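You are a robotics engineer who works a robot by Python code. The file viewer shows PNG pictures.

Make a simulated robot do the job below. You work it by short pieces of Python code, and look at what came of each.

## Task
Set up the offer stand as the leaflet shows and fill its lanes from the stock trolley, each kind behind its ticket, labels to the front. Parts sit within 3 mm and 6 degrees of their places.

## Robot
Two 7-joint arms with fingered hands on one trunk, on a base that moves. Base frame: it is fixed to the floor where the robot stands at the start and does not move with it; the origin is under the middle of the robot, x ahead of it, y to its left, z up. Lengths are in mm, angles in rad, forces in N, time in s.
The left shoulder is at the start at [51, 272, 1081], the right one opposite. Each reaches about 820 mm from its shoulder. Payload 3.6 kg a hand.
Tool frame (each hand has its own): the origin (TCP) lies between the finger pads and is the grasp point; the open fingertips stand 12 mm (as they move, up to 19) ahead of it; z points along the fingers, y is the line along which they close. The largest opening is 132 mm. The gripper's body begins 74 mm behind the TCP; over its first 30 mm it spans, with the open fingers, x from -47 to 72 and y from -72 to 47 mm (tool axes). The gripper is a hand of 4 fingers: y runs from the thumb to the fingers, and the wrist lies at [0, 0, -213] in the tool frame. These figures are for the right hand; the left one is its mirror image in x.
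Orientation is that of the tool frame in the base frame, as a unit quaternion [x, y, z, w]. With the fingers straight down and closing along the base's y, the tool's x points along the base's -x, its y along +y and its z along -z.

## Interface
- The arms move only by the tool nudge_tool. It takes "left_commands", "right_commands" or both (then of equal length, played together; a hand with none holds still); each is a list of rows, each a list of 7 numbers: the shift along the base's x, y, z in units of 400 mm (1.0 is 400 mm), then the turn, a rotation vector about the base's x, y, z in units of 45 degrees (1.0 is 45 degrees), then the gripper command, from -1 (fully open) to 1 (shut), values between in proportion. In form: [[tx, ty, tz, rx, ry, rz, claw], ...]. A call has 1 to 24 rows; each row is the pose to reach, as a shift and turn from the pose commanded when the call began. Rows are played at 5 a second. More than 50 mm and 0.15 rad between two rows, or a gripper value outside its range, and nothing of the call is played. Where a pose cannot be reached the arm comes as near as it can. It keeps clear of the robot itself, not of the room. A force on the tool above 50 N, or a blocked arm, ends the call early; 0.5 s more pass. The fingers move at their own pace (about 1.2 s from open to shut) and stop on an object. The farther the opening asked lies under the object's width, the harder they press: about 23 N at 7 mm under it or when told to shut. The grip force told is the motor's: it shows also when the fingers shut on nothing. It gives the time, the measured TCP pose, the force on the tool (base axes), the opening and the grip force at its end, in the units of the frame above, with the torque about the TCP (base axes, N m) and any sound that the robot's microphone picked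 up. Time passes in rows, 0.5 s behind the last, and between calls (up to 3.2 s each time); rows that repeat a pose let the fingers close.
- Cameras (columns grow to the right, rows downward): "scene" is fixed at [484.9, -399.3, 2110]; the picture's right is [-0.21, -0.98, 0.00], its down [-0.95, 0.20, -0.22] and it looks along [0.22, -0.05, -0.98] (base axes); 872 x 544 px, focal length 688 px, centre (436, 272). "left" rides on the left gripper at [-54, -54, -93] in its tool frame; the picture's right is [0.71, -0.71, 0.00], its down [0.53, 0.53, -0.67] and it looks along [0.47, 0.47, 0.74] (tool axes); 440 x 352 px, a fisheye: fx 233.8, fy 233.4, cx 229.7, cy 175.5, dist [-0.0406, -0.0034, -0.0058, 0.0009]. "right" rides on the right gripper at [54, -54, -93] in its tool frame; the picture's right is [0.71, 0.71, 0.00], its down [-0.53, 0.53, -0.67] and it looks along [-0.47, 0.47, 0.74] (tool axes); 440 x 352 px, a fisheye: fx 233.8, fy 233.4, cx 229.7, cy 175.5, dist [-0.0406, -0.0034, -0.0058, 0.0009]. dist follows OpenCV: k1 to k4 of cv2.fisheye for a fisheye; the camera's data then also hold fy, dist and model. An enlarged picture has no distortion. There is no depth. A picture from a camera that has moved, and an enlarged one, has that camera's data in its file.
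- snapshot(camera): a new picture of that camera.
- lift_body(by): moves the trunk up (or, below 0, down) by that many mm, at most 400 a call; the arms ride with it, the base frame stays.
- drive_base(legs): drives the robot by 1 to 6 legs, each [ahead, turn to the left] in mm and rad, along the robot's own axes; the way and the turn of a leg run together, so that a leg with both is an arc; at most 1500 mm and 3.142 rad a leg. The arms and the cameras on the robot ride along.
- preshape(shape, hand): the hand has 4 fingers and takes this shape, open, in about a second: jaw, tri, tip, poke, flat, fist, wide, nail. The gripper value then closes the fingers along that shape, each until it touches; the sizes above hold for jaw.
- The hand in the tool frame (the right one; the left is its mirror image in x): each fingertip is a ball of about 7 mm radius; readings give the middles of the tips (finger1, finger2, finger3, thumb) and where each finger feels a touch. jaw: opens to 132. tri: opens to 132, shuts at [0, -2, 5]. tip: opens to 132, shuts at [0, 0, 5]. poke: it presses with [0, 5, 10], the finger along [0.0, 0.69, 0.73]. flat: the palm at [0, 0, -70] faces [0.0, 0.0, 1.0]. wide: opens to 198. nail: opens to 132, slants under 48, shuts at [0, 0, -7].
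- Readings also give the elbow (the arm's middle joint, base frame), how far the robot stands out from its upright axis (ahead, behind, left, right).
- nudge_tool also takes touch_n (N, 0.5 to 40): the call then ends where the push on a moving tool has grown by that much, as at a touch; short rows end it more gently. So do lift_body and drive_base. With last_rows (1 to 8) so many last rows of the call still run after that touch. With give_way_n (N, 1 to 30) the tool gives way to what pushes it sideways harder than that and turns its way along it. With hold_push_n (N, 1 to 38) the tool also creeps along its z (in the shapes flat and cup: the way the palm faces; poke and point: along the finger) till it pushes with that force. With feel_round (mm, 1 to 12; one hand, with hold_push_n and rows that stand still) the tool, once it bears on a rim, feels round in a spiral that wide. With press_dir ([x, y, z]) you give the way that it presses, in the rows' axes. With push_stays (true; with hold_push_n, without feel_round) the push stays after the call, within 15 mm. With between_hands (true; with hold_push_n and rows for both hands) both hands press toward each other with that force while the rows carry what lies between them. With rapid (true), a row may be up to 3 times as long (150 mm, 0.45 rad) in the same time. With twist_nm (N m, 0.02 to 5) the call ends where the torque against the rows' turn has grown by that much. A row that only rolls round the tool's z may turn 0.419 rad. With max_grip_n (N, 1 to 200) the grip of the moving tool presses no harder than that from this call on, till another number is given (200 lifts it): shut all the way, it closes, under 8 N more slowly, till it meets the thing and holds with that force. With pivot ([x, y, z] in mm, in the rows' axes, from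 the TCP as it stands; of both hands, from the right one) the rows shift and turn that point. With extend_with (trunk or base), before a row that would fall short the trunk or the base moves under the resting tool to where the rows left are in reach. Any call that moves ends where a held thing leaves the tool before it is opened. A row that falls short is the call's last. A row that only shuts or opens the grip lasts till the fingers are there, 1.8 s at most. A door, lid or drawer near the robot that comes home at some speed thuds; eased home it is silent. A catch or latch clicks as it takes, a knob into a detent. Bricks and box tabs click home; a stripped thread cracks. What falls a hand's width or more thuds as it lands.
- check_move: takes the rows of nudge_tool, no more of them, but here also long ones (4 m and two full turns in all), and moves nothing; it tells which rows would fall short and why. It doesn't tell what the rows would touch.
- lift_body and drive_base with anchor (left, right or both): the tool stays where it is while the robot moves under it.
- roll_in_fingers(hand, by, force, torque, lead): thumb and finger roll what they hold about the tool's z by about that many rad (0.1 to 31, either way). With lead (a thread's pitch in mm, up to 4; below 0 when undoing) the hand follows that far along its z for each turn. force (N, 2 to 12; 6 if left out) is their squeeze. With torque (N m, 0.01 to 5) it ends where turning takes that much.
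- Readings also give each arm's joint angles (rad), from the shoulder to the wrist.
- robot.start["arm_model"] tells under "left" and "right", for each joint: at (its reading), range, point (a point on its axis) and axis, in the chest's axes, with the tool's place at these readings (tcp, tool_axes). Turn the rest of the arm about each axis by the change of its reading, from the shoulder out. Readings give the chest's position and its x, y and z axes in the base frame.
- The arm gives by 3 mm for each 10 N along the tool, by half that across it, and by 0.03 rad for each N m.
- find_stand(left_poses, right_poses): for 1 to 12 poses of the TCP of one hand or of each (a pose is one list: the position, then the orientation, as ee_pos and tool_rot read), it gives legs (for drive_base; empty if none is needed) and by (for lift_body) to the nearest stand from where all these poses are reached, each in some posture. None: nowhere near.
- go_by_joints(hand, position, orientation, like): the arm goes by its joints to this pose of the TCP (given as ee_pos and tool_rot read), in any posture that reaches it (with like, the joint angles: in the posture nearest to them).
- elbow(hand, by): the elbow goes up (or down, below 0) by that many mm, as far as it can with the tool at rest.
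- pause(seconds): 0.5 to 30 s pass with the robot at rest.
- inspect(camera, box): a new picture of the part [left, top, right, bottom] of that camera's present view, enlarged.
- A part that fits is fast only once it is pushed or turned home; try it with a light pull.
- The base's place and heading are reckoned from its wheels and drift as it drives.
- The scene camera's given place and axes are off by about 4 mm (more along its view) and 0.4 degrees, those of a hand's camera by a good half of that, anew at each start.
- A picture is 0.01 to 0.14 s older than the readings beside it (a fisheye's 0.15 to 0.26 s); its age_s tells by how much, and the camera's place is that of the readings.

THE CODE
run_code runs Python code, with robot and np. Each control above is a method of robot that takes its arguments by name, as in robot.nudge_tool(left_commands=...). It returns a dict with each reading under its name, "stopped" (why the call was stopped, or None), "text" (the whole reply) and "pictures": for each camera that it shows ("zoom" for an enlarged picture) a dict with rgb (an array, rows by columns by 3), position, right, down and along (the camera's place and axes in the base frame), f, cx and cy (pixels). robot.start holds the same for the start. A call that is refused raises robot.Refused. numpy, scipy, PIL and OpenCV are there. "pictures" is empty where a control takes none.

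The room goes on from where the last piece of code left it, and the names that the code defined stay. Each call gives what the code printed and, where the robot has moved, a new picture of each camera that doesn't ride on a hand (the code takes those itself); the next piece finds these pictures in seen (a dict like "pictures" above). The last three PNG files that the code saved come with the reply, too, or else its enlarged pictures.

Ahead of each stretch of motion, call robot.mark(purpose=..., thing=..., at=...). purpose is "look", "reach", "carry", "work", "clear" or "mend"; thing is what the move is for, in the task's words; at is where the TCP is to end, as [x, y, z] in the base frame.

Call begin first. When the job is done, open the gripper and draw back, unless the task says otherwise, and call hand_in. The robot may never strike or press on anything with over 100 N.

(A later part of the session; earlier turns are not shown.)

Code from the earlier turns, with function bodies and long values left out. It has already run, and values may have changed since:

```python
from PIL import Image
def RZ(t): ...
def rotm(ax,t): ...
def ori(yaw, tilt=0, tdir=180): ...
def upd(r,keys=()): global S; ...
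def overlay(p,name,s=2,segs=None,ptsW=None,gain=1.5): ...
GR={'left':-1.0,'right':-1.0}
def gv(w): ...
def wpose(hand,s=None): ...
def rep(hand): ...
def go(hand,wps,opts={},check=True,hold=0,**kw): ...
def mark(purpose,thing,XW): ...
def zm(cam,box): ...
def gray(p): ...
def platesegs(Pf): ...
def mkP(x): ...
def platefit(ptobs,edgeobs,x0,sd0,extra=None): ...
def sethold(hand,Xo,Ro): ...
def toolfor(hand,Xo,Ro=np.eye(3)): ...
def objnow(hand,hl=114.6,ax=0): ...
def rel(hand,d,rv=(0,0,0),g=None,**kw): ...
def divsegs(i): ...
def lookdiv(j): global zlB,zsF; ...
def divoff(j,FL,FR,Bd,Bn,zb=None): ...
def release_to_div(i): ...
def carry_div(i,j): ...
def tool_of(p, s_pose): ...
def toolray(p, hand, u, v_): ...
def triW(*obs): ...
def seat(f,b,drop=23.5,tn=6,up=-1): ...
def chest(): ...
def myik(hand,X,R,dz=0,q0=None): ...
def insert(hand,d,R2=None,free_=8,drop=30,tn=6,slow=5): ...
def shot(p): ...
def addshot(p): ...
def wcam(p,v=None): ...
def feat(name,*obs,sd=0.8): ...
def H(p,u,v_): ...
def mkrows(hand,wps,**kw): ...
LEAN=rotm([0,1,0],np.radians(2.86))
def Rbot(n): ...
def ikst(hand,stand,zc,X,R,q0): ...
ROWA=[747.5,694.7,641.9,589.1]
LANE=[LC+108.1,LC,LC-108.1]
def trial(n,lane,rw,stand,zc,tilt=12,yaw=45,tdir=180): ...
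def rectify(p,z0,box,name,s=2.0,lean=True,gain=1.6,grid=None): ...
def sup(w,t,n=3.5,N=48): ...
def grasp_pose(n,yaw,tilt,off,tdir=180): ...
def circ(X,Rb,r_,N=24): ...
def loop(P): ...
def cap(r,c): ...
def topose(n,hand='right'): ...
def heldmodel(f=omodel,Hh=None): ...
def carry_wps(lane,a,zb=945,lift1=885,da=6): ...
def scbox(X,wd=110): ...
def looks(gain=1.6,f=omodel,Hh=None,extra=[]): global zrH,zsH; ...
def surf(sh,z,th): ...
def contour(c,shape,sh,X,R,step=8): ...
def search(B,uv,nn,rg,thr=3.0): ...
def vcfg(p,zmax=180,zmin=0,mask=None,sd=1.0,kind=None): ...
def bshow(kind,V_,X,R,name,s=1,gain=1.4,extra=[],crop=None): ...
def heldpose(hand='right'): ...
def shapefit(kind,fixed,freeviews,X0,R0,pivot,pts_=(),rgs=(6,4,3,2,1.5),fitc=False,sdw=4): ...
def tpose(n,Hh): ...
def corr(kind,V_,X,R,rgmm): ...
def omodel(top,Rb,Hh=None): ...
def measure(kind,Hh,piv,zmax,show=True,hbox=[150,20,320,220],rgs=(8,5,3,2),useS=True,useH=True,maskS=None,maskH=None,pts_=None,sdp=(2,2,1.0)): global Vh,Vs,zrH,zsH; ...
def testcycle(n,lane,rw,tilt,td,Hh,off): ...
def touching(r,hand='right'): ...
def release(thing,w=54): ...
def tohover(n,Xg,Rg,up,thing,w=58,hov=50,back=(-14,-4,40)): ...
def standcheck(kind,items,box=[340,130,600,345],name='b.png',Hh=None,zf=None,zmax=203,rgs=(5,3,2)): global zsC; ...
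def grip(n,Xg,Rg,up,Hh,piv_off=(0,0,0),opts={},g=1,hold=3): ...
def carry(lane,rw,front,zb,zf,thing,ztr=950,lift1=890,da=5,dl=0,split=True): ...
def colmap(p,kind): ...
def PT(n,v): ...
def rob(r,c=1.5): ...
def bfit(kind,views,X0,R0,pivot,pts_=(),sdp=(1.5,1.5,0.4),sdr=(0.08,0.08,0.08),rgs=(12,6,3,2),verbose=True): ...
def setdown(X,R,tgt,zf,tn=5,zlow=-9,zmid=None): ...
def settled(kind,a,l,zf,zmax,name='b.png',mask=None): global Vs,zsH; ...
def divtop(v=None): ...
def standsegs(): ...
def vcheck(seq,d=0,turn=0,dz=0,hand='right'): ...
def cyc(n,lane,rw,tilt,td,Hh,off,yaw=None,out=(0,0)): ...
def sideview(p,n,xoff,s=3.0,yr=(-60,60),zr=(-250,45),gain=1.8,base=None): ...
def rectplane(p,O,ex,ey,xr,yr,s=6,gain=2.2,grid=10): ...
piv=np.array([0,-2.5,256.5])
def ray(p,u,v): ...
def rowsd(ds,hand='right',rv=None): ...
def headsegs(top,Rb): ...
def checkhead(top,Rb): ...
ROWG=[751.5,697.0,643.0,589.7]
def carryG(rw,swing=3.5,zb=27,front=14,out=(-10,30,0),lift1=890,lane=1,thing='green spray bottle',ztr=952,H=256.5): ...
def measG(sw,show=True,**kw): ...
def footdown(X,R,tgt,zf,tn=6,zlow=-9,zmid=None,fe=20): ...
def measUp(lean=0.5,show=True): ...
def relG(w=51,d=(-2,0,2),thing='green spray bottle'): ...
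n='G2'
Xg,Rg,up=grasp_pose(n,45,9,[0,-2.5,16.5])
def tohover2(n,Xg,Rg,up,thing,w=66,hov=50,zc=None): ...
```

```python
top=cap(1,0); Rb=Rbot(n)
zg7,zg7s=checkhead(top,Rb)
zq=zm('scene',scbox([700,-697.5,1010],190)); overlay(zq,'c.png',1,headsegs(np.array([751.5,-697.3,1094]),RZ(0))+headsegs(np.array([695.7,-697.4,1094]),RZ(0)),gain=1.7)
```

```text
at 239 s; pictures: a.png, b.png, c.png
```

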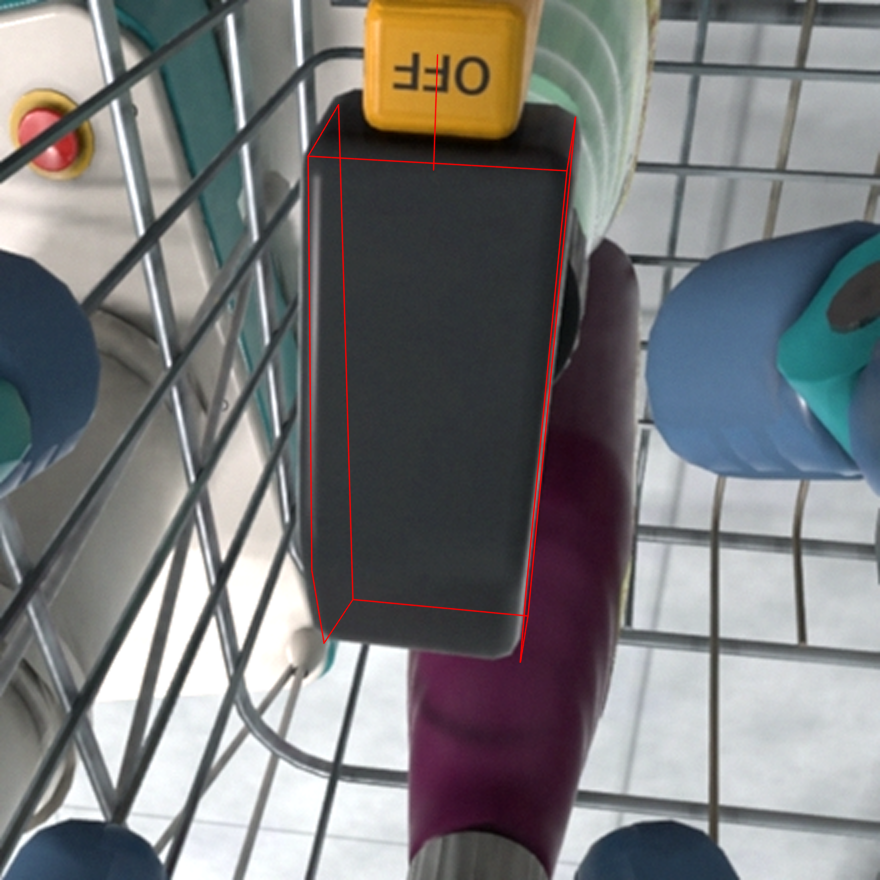

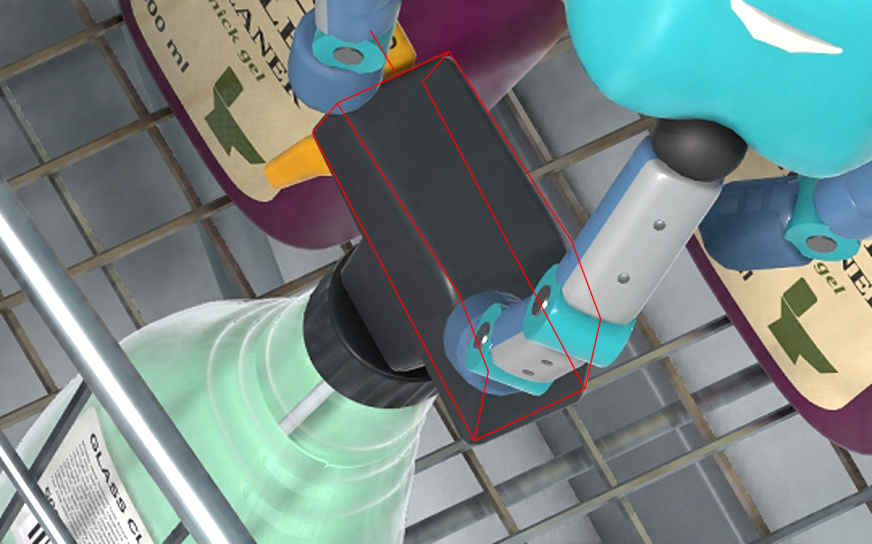

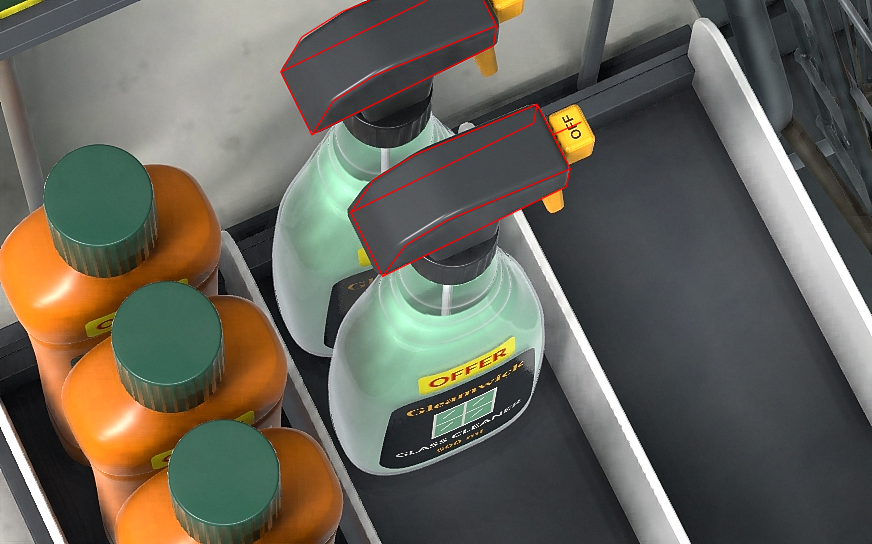

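```python
r=grip(n,Xg,Rg,up,240)
sethold('right',top-Rb[:,2]*240,Rb)
def carryG(rw,swing=6.0,zb=27,front=10,first=(0,0,0),out=(-10,30,0),lift1=890,lane=1,thing='green spray bottle',ztr=952,H=256.5,rows=None,dl=0):
    X,Ro=heldpose(); u=LEAN[:,2]; a=(rows or ROWG)[rw]-front-H*np.radians(swing); f=np.array(first,float); l=LANE[lane]+dl
    mark('carry',thing,toolfor('right',[ROWA[rw],LANE[lane],853])[0])
    A0=X+u*40+f; A1=X+u*((lift1-X[2])/u[2])+f; A2=X+u*((960-X[2])/u[2])+np.array(out)+f
    w=[toolfor('right',A0,Ro),toolfor('right',A1,Ro),toolfor('right',A2,Ro),toolfor('right',[a-6,l,ztr]),toolfor('right',[a,l,853+zb])]
    if len(mkrows('right',w,step=47,rstep=0.14,blend=30))<=24: return go('right',w,step=47,rstep=0.14,blend=30)
    go('right',w[:-1],step=47,rstep=0.14,blend=40); return go('right',w[-1:],step=25)
r=carryG(2,first=(0,-24,0),out=(20,20,0))
```

```text
right W [  530.6 -1060.8   852.7] yaw 134.72 zaxis [ -47.  155. -987.] F [0.6 0.4 0.3] M [ 22.  46. -20.] w 65.9 gf 0.1 t 240.8
right W [  531.4 -1061.2   853.1] yaw 134.64 zaxis [ -48.  149. -988.] F [-0.4  0.   0.7] M [-252.   64.   20.] w 38.6 gf 22.4 t 242.5
   left_mean force: [-0.05, 0.07, 0.11]
   right_mean force: [-0.12, -0.09, -0.02]
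   right_touch: [[22.7, -3.0, 4.7], [-3.8, 23.2, 10.7], [-22.5, 1.8, 3.3], [1.8, -20.7, 4.4]]
right W [ 604.7 -700.3 1141.3] yaw 44.82 zaxis [ 154.    3. -988.] F [ 0.5 -0.8 -4.9] M [-10.  44.  20.] w 38.6 gf 23.1 t 248.1
   right_touch: [[22.7, -2.9, 6.9], [-3.2, 22.1, 9.1], [-21.7, 2.2, 5.3], [1.2, -20.1, 4.3]]
at 248 s; pictures: scene
```

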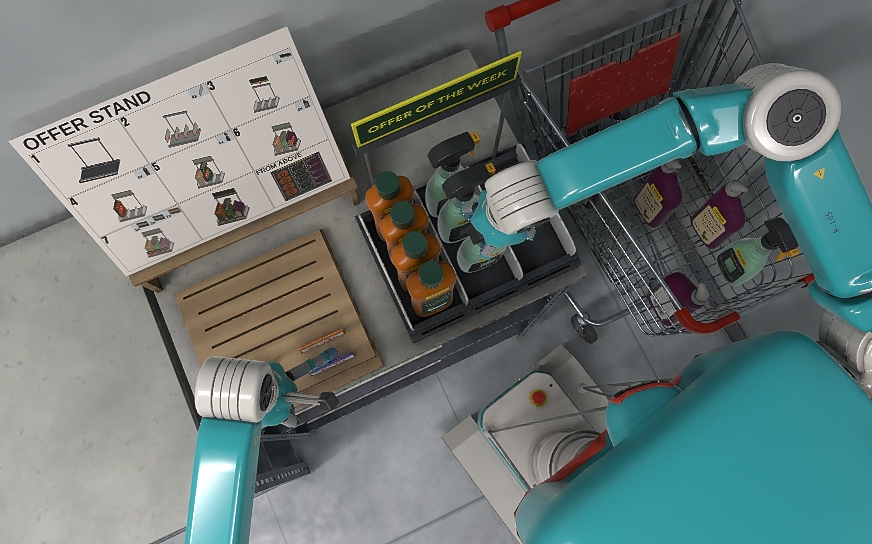

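```python
X1,R1_=measG(5.5)
```

```text
pred [ 630.7 -696.6  881.4] [ 0.2 -5.8  0. ]
base [ 626.2 -701.7  881. ] rpy [-0.9, -4.5, -0.8] grip shift [1.4 0.3 0.1] n [59, 81] med res 0.33
at 248 s; pictures: a.png, b.png
```

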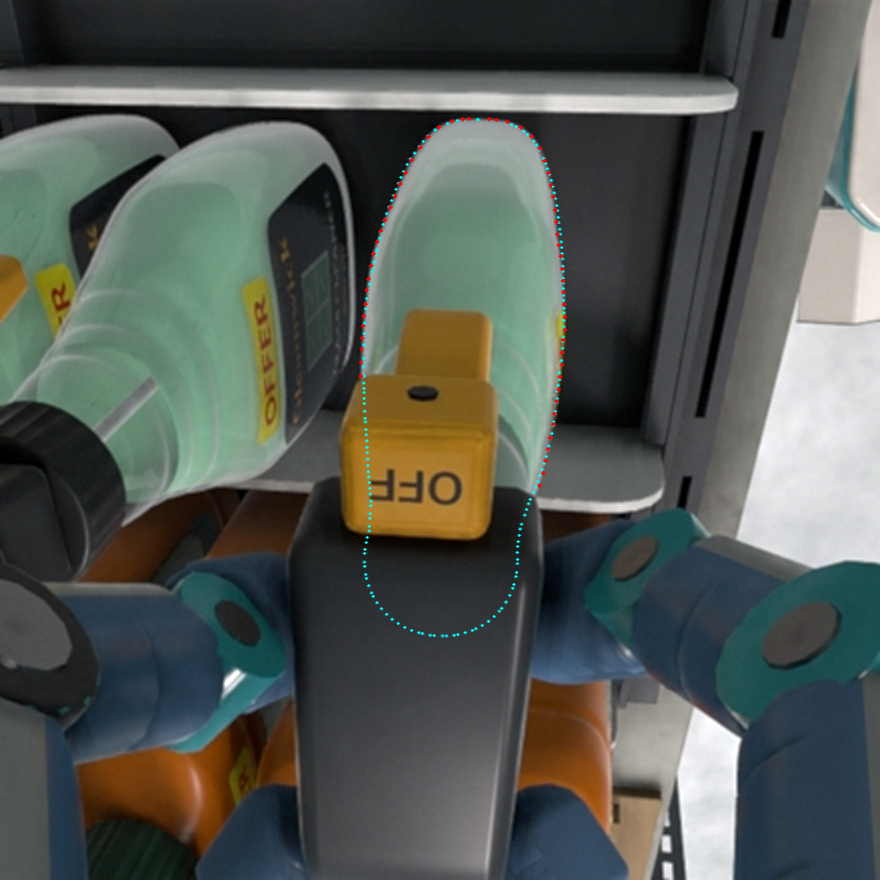

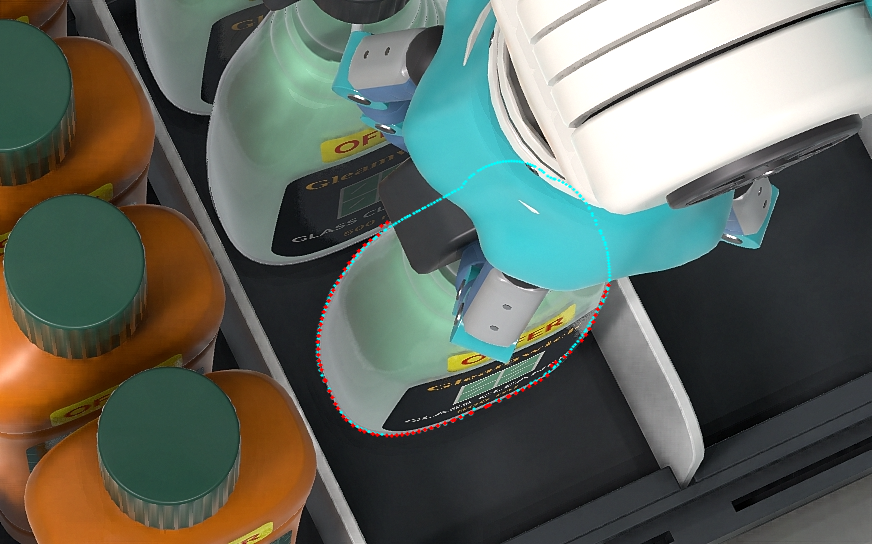

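```python
r=footdown(X1,R1_,[643.3,LANE[1]],854.5)
```

```text
STOPPED: stopped in row 11 (right hand): the force on the tool changed by as much as was asked; the commanded pose now lies on the row's line, as far along as the tool got
right W [ 622.7 -700.7 1115.7] yaw 45.33 zaxis [ 154.   12. -988.] F [-0.1  0.5 -1.5] M [ 37.  63. -30.] w 38.6 gf 23.0 t 250.9
   right_touch: [[22.6, -2.4, 6.0], [-3.1, 21.4, 9.4], [-22.5, 2.3, 5.1], [2.0, -20.3, 4.3]]
held base now [ 644.1 -700.   855.4] edge [ 624.1 -699.9  853.8]
at 251 s; pictures: scene
```

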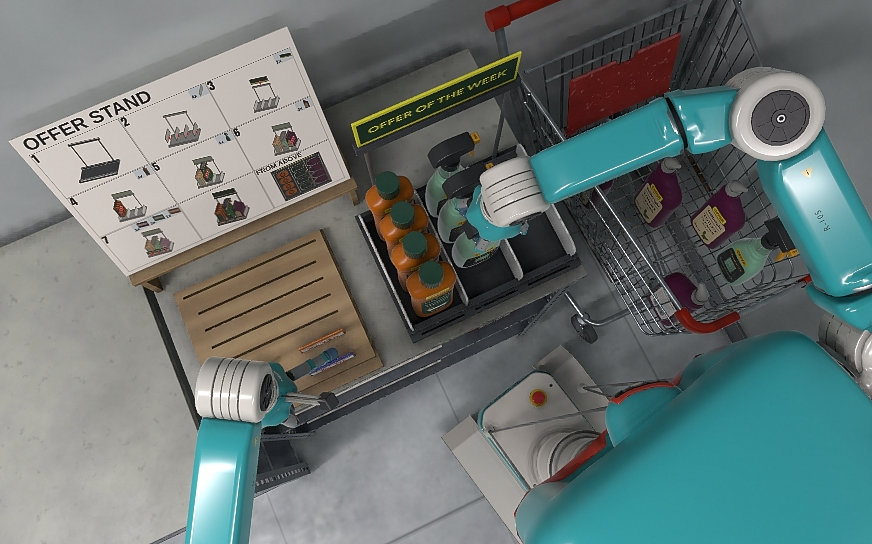

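```python
X1,R1_=measure('G',240,piv,150,hbox=[150,20,320,190],rgs=(4,3,2),sdp=(1.5,1.5,1))
```

```text
pred [ 644.1 -700.   855.4] [-0.5 -4.5 -0.2]
base [ 643.  -700.6  855.4] rpy [-0.6, -4.4, -1.0] grip shift [-0.9  0.2  0. ] n [57, 76] med res 0.47
at 251 s; pictures: a.png, b.png
```

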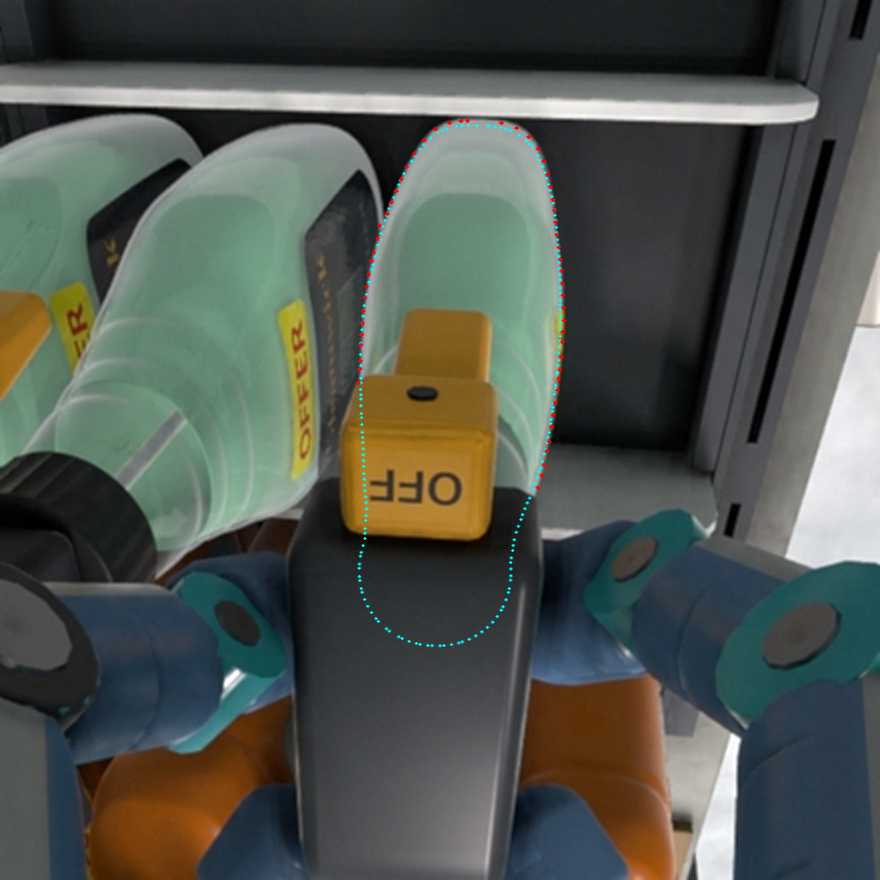

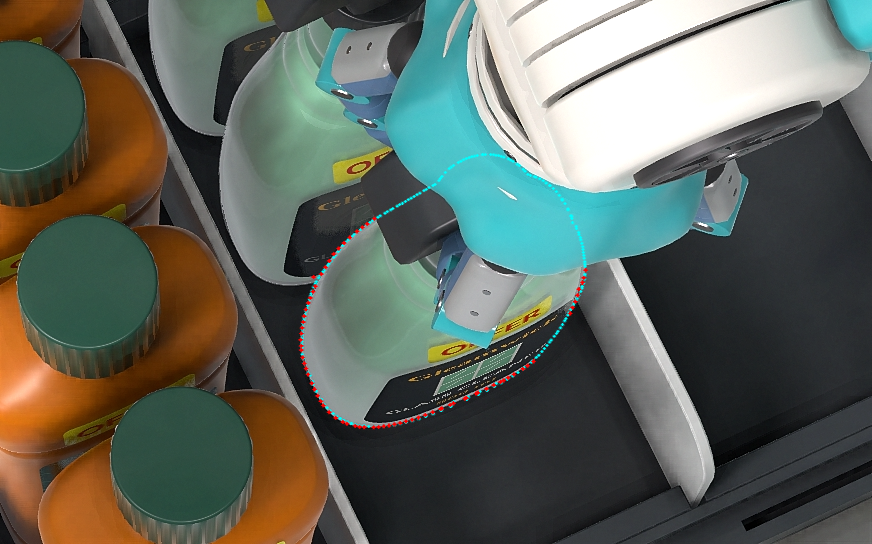

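```python
r=upd(robot.nudge_tool(right_commands=rowsd([[0,1.2,2.4],[0,3.6,2.6],[0,3.6,2.4],[0,3.6,0.5],[0.5,3.4,-1],[4,3,-1.3],[9,2.5,-1.5],[14,2,-1.7],[19,1.7,-1.9],[22,1.5,-2.0],[22,1.5,-2.0]]),touch_n=16)); rep('right')
```

```text
right W [ 645.5 -699.9 1115.6] yaw 45.29 zaxis [ 143.   23. -989.] F [-1.8 -1.2  1.5] M [ 94. 492.  50.] w 38.8 gf 22.9 t 253.6
   right_touch: [[21.8, -1.9, 5.6], [-4.6, 23.0, 9.5], [-22.7, 1.5, 4.5], [2.8, -21.9, 4.5]]
at 254 s; pictures: scene
```

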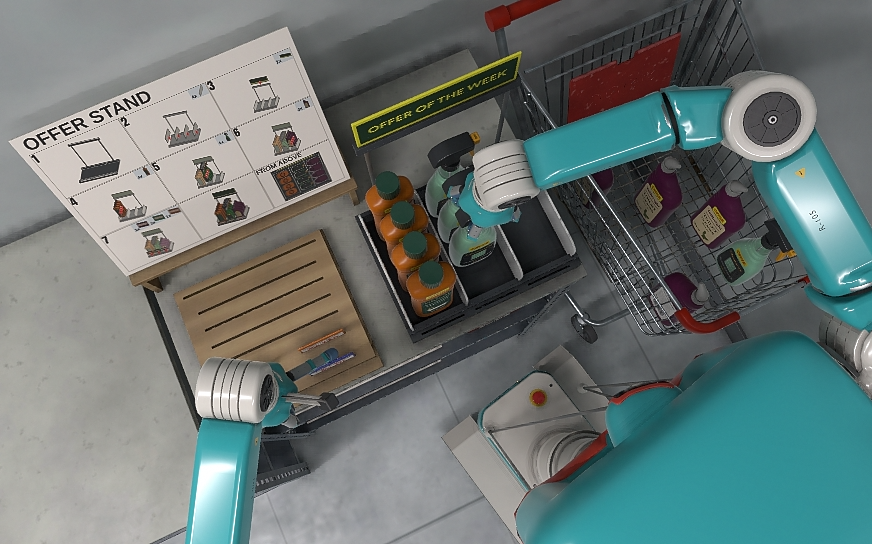

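```python
X1,R1_=measUp()
```

```text
pred [ 648.4 -697.3  854.2] [-0.  -0.5  0. ]
base [ 646.4 -696.7  853.9] rpy [0.2, 0.2, 0.2] grip shift [ 1.2 -0.2 -0.3] n [55, 98] med res 0.35
at 254 s; pictures: a.png, b.png
```

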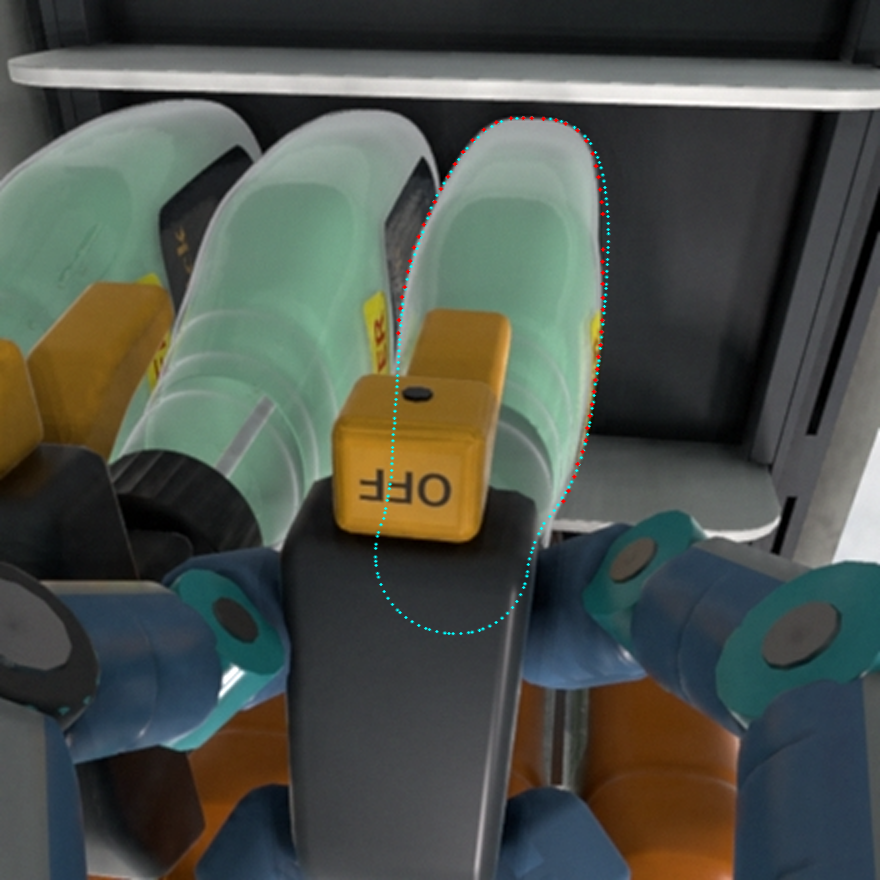

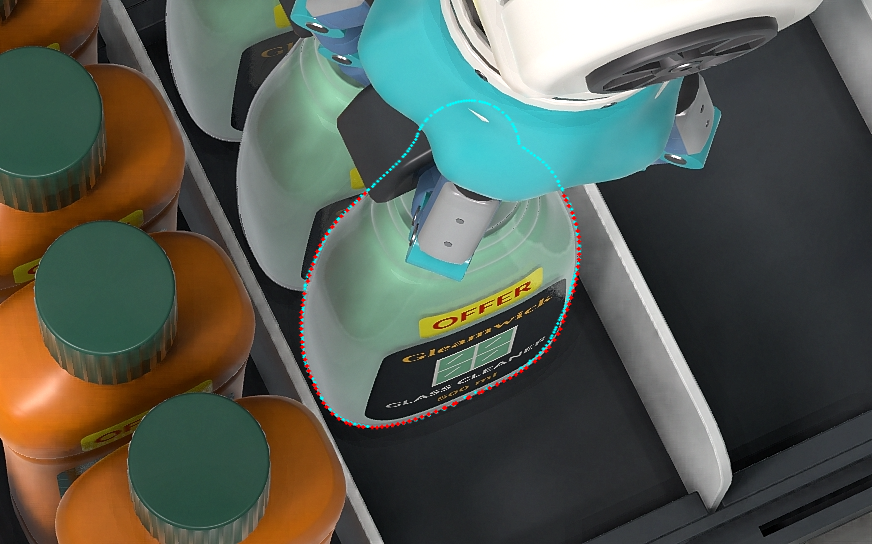

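```python
r=relG(d=(-3,0,1.5))
n='G1'
top=cap(0,2)+[0,1.5,0]; Rb=Rbot(n)@RZ(np.radians(3))
print(Rb@[0,-35,0], Rbot(n)@[0,-35,0])
z1=zm('scene',scbox(top,90)); overlay(z1,'a.png',1,headsegs(top,Rb),gain=2)
Rb2=Rbot(n)@RZ(np.radians(-3)); overlay(z1,'b.png',1,headsegs(top,Rb2),gain=2)
```

```text
right W [ 641.1 -699.1 1114.1] yaw 45.32 zaxis [ 157.   17. -988.] F [-0.6  0.7 -0.1] M [  5.  19. -30.] w 52.8 gf 0.1 t 254.7
[-34.9  -1.8   1.7] [-35.   -0.    1.7]
at 255 s; pictures: scene, a.png, b.png
```

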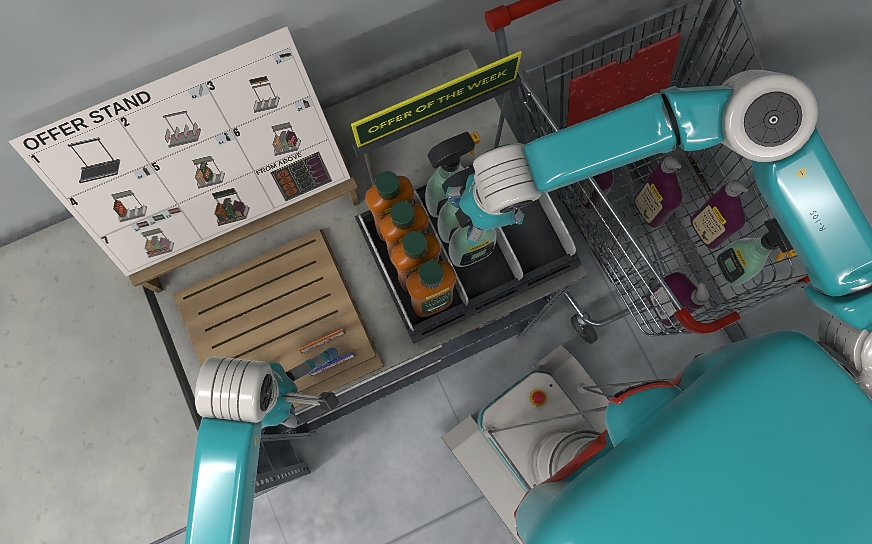

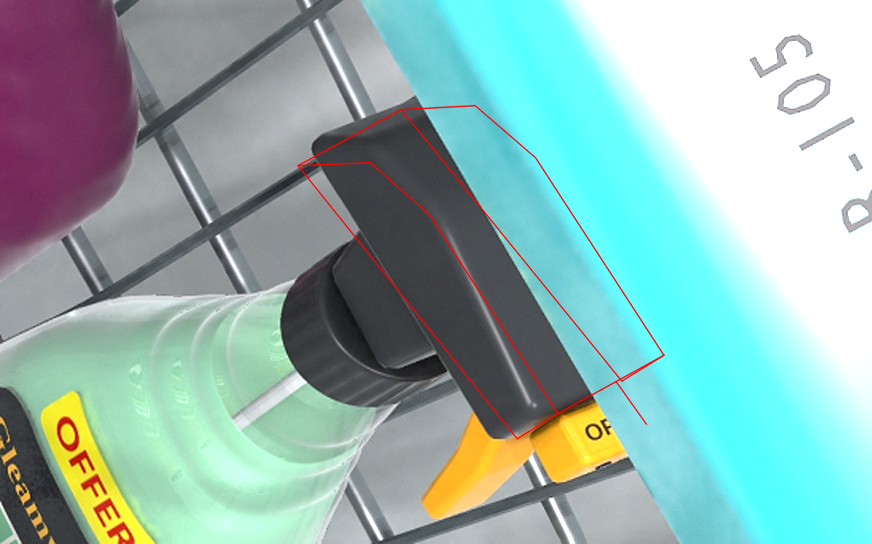

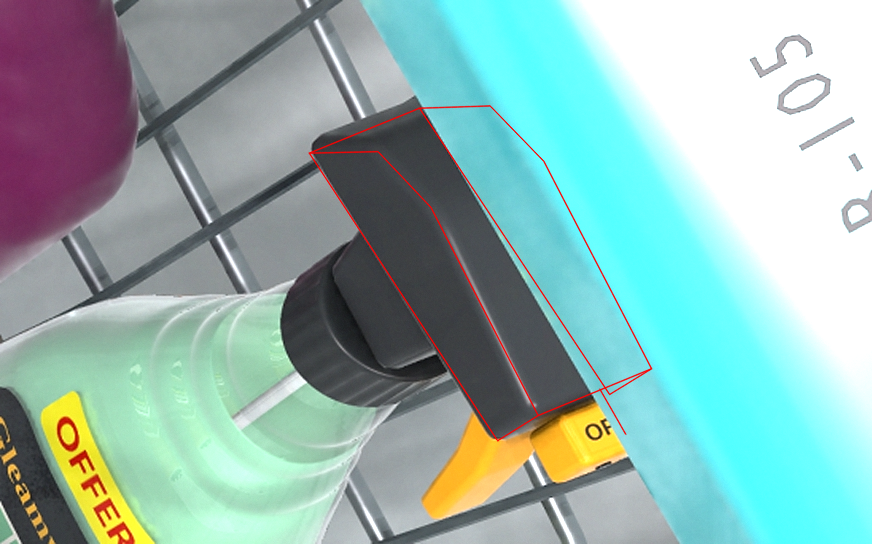

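```python
top=cap(0,2)+[1.2,1.3,0]; Rb=Rb2
Rg=Rb@ori(225,9,180); Xg=top+Rb@np.array([0,-2.5,16.5])-Rg[:,2]*5; up=Rb[:,2]
r=tohover2(n,Xg,Rg,up,'green spray bottle')
```

```text
right W [  431.3 -1242.4   909. ] yaw 132.03 zaxis [ -60. -162. -985.] F [-0.7  0.4 -0.1] M [-12.  34.  30.] w 66.0 gf 0.1 t 259.5
at 260 s; pictures: scene
```

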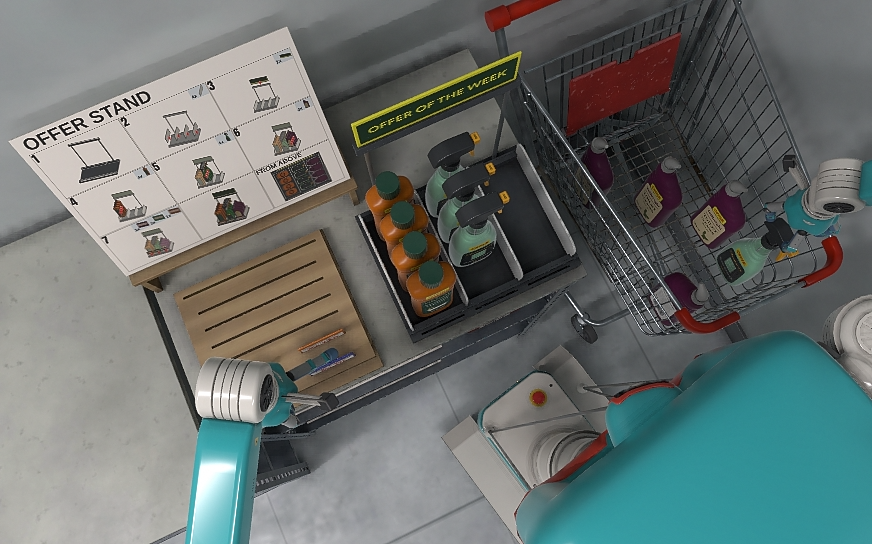

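```python
zg8,zg8s=checkhead(top,Rb)
zq=zm('scene',scbox([700,-697.5,1060],170)); overlay(zq,'c.png',1,headsegs(np.array([751.5,-697.3,1094]),RZ(0))+headsegs(np.array([695.7,-697.4,1094]),RZ(0))+headsegs(np.array([646,-697,1094]),RZ(0)),gain=1.7)
```

```text
at 260 s; pictures: a.png, b.png, c.png
```

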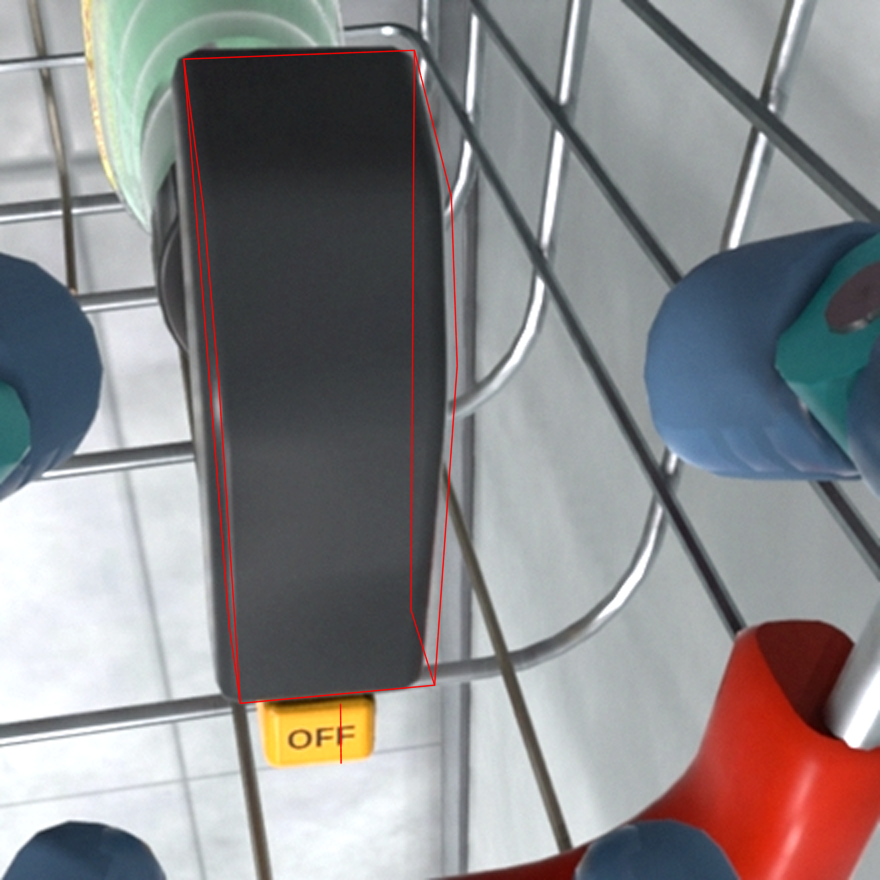

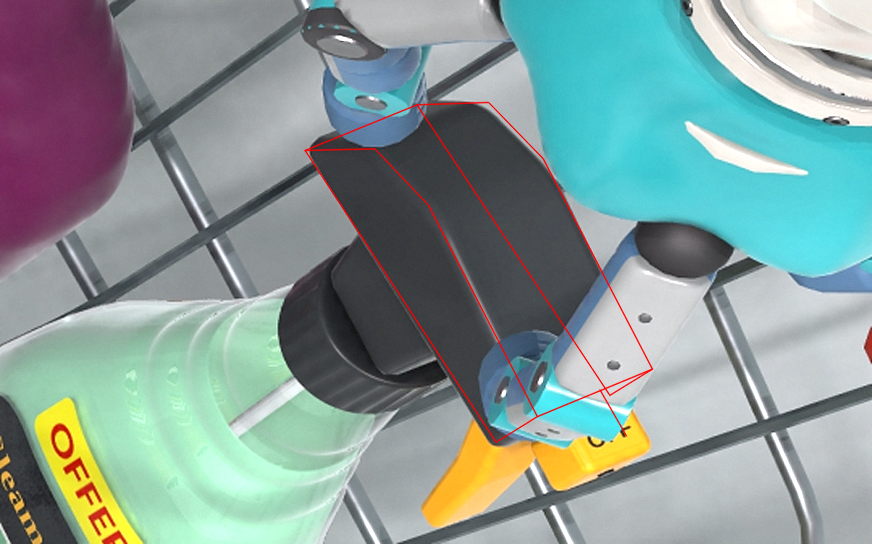

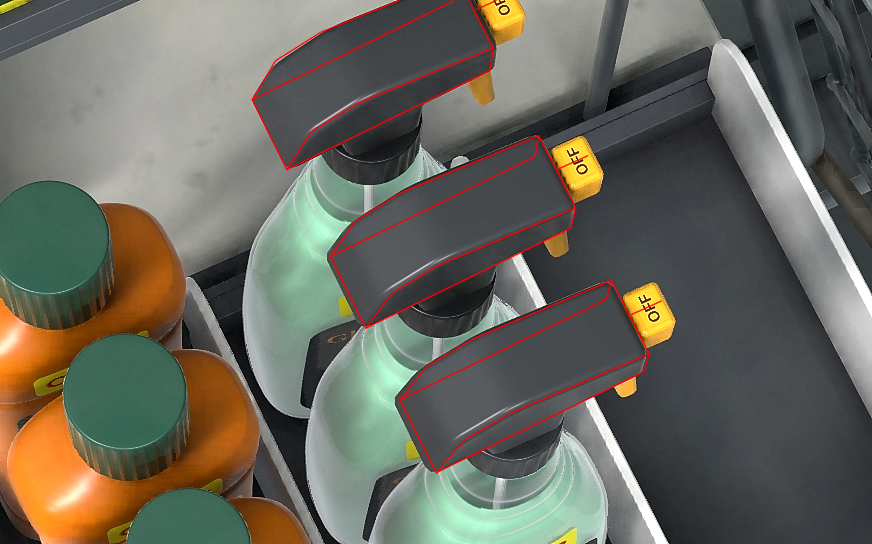

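```python
top=top+[0,1.2,0]; Rb=Rbot(n)@RZ(np.radians(-3.6))
Rg=Rb@ori(225,9,180); Xg=top+Rb@np.array([0,-2.5,16.5])-Rg[:,2]*5
r=grip(n,Xg,Rg,up,240)
sethold('right',top-Rb[:,2]*240,Rb)
ROWG[3]=591
r=carryG(3,swing=5.5,zb=34,front=6,first=(-4,24,0),out=(40,30,0))
```

```text
right W [  426.8 -1241.6   859.8] yaw 131.12 zaxis [ -63. -153. -986.] F [ 0.   0.  -0.4] M [ -5.  22. -10.] w 66.0 gf 0.2 t 260.9
right W [  428.2 -1242.6   859.7] yaw 131.19 zaxis [ -65. -145. -987.] F [ 0.4 -0.1  0.2] M [226.  77.   0.] w 39.8 gf 23.2 t 262.9
   left_mean force: [0.13, -0.08, 0.07]
   right_mean force: [-0.18, 0.09, 0.12]
   right_touch: [[21.9, -1.4, 3.9], [-2.0, 22.3, 4.3], [-24.5, 3.8, 9.6], [1.8, -22.1, 4.0]]
right W [ 559.9 -698.7 1150.8] yaw -135.43 zaxis [ 153.   -1. -988.] F [-0.2 -0.6 -5.7] M [-24.  68.  10.] w 39.0 gf 23.0 t 268.7
   right_touch: [[20.9, -2.5, 5.6], [-2.0, 21.8, 4.6], [-22.8, 2.8, 9.1], [1.9, -21.3, 3.9]]
at 269 s; pictures: scene
```

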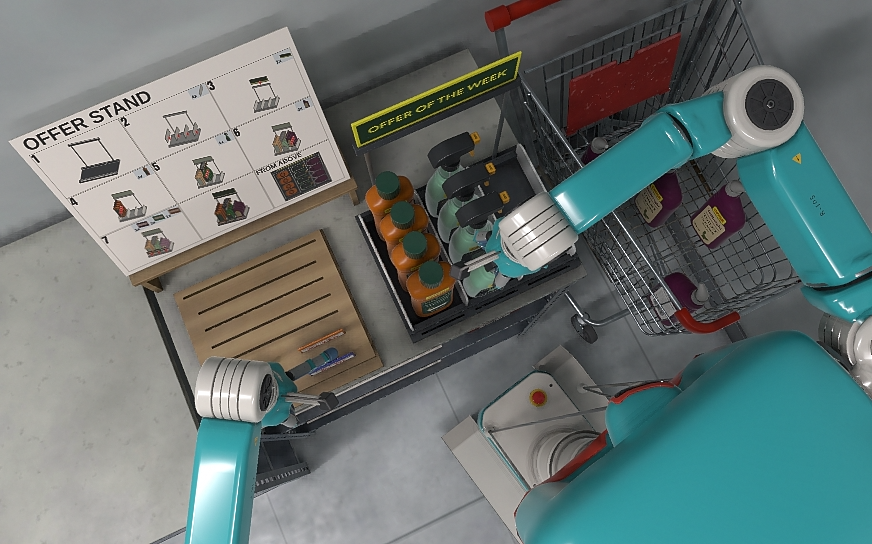

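```python
X1,R1_=measG(5)
```

```text
pred [ 584.5 -695.5  889.3] [ 0.3 -5.5  0.1]
base [ 578.8 -690.2  889.7] rpy [1.4, -4.6, 1.2] grip shift [-1.6  0.   0.6] n [64, 70] med res 0.70
at 269 s; pictures: a.png, b.png
```

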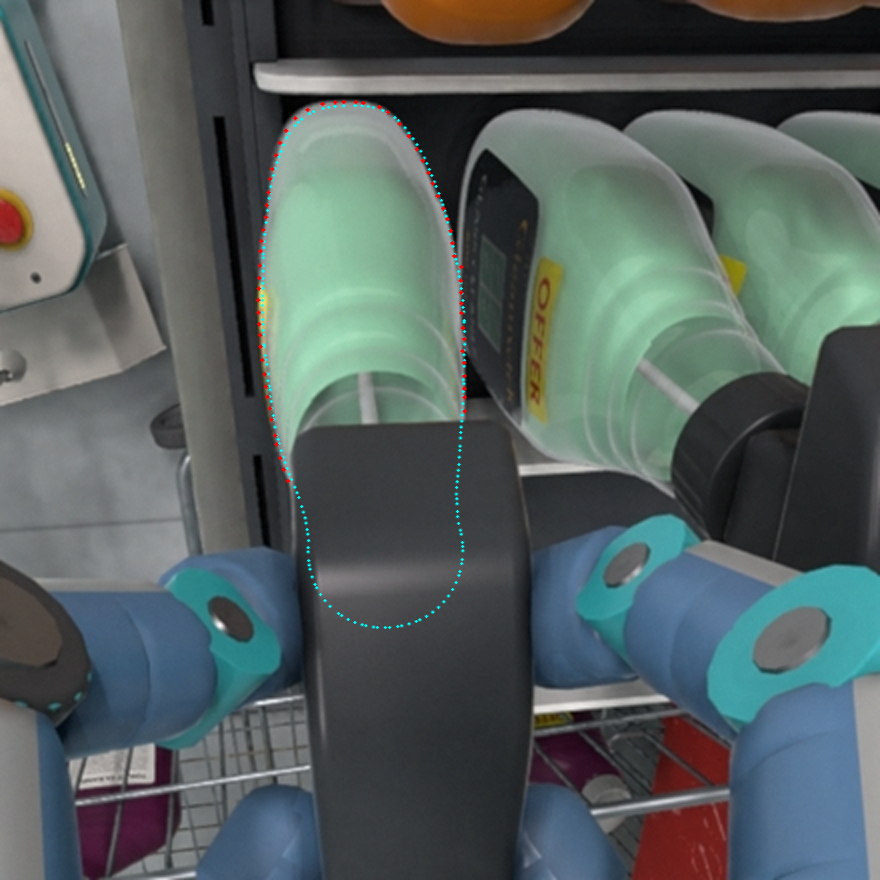

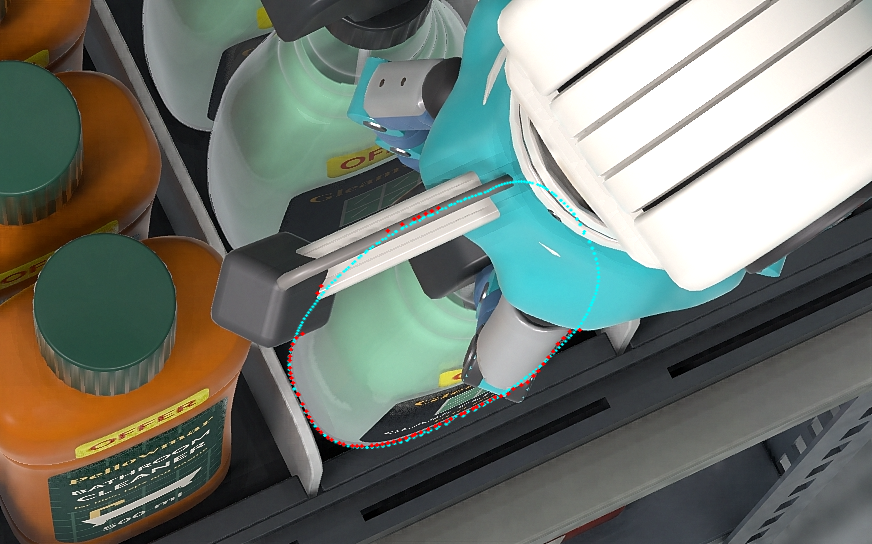

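```python
r=footdown(X1,R1_,[591.5,LANE[1]],854.5,zmid=877)
```

```text
STOPPED: stopped in row 14 (right hand): the force on the tool changed by as much as was asked; the commanded pose now lies on the row's line, as far along as the tool got
right W [ 569.7 -698.3 1117.1] yaw -136.51 zaxis [ 153.  -26. -988.] F [-0.  -0.8 -3. ] M [-51.  44.  20.] w 39.3 gf 23.1 t 272.1
   right_touch: [[21.8, -1.9, 5.1], [-1.5, 22.3, 5.3], [-23.0, 3.1, 9.0], [2.7, -20.9, 4.2]]
held base now [ 588.7 -695.7  855.9] edge [ 568.8 -695.7  854.3]
at 272 s; pictures: scene
```

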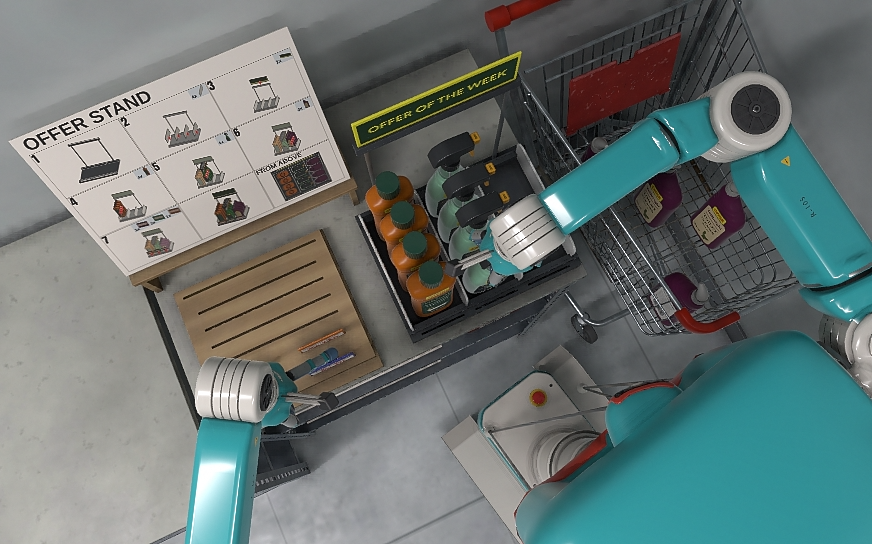

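```python
X1,R1_=measure('G',240,piv,150,hbox=[150,20,320,190],rgs=(4,3,2),sdp=(1.5,1.5,1),maskS=lambda e,z,nn:z<90)
```

```text
pred [ 588.7 -695.7  855.9] [ 0.2 -4.6  0.1]
base [ 592.  -697.5  856.1] rpy [-0.3, -4.9, 1.1] grip shift [ 1.8 -0.2  0.1] n [62, 60] med res 0.60
at 272 s; pictures: a.png, b.png
```

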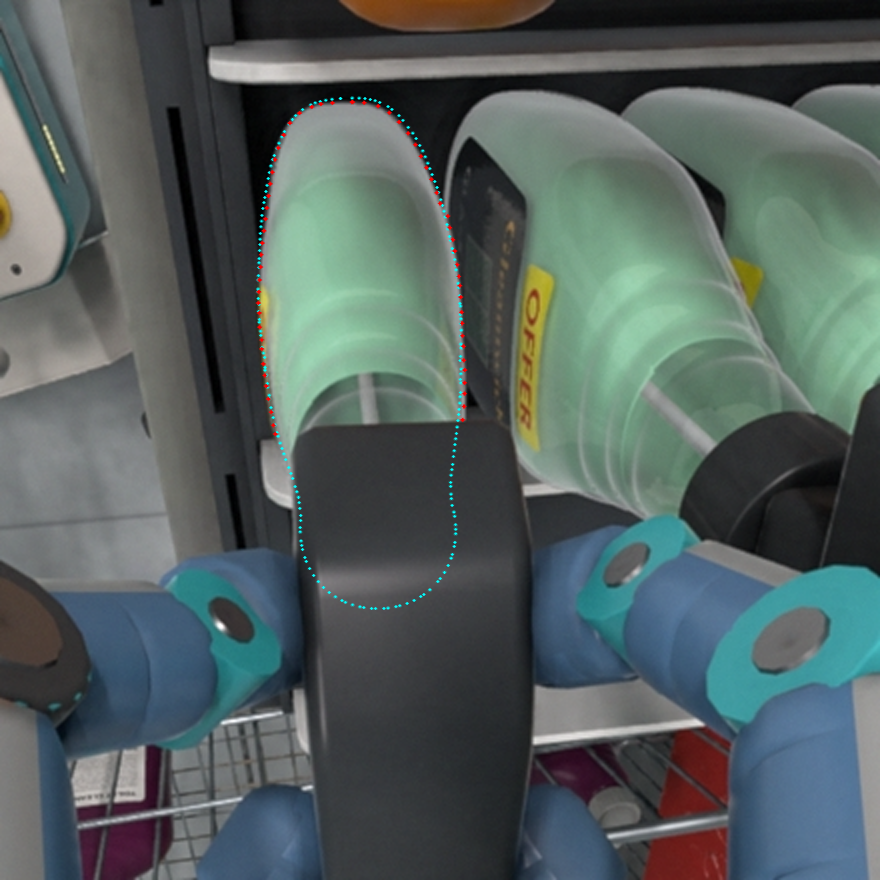

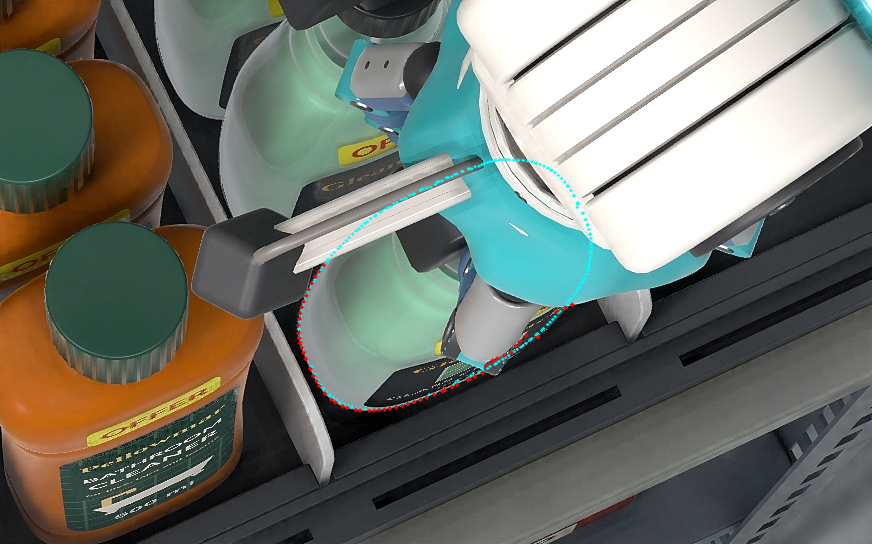

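```python
r=upd(robot.nudge_tool(right_commands=rowsd([[0,0,-1.5],[2,0,-2.3],[7,0,-2.5],[12,-0.3,-2.7],[17,-0.5,-2.9],[21,-0.6,-3.0],[21,-0.6,-3.0]]),touch_n=16)); rep('right')
```

```text
right W [ 590.8 -699.1 1115.5] yaw -136.45 zaxis [ 140.  -29. -990.] F [-1.6 -0.   2.1] M [-149.  430.   20.] w 39.6 gf 22.3 t 274.0
   right_touch: [[22.5, -1.9, 4.7], [-2.2, 22.8, 4.2], [-22.8, 4.7, 10.5], [2.4, -20.7, 3.6]]
at 274 s; pictures: scene
```

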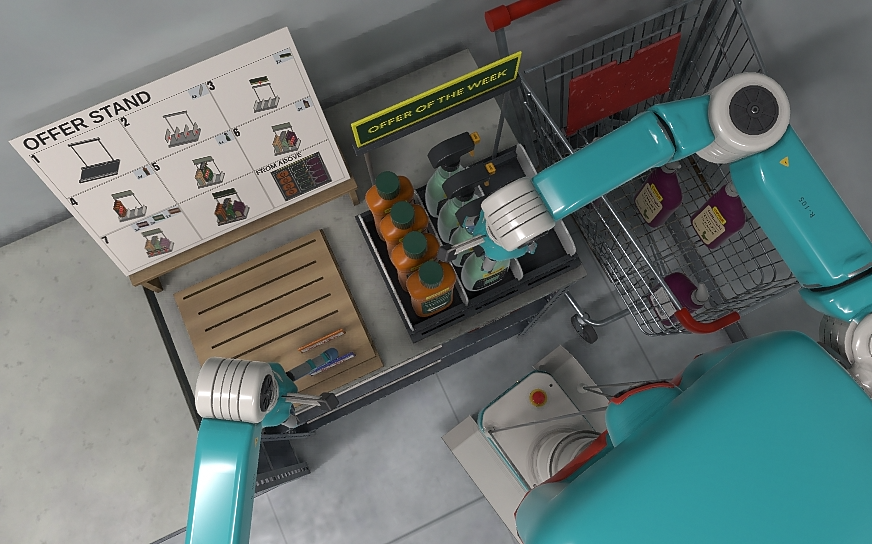

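```python
X1,R1_=measUp()
zP=zm('scene',scbox(cap(2,1)+[-30,20,-110],250))
Image.fromarray(np.clip(np.asarray(zP['rgb']).astype(float)*1.6,0,255).astype(np.uint8)).save('c.png')
```

```text
pred [ 593.7 -696.8  854.1] [ 0.  -0.5 -0. ]
base [ 595.6 -697.5  853.9] rpy [-0.1, -0.6, -1.4] grip shift [ 1.6 -0.3 -0.1] n [56, 85] med res 0.31
at 274 s; pictures: a.png, b.png, c.png
```

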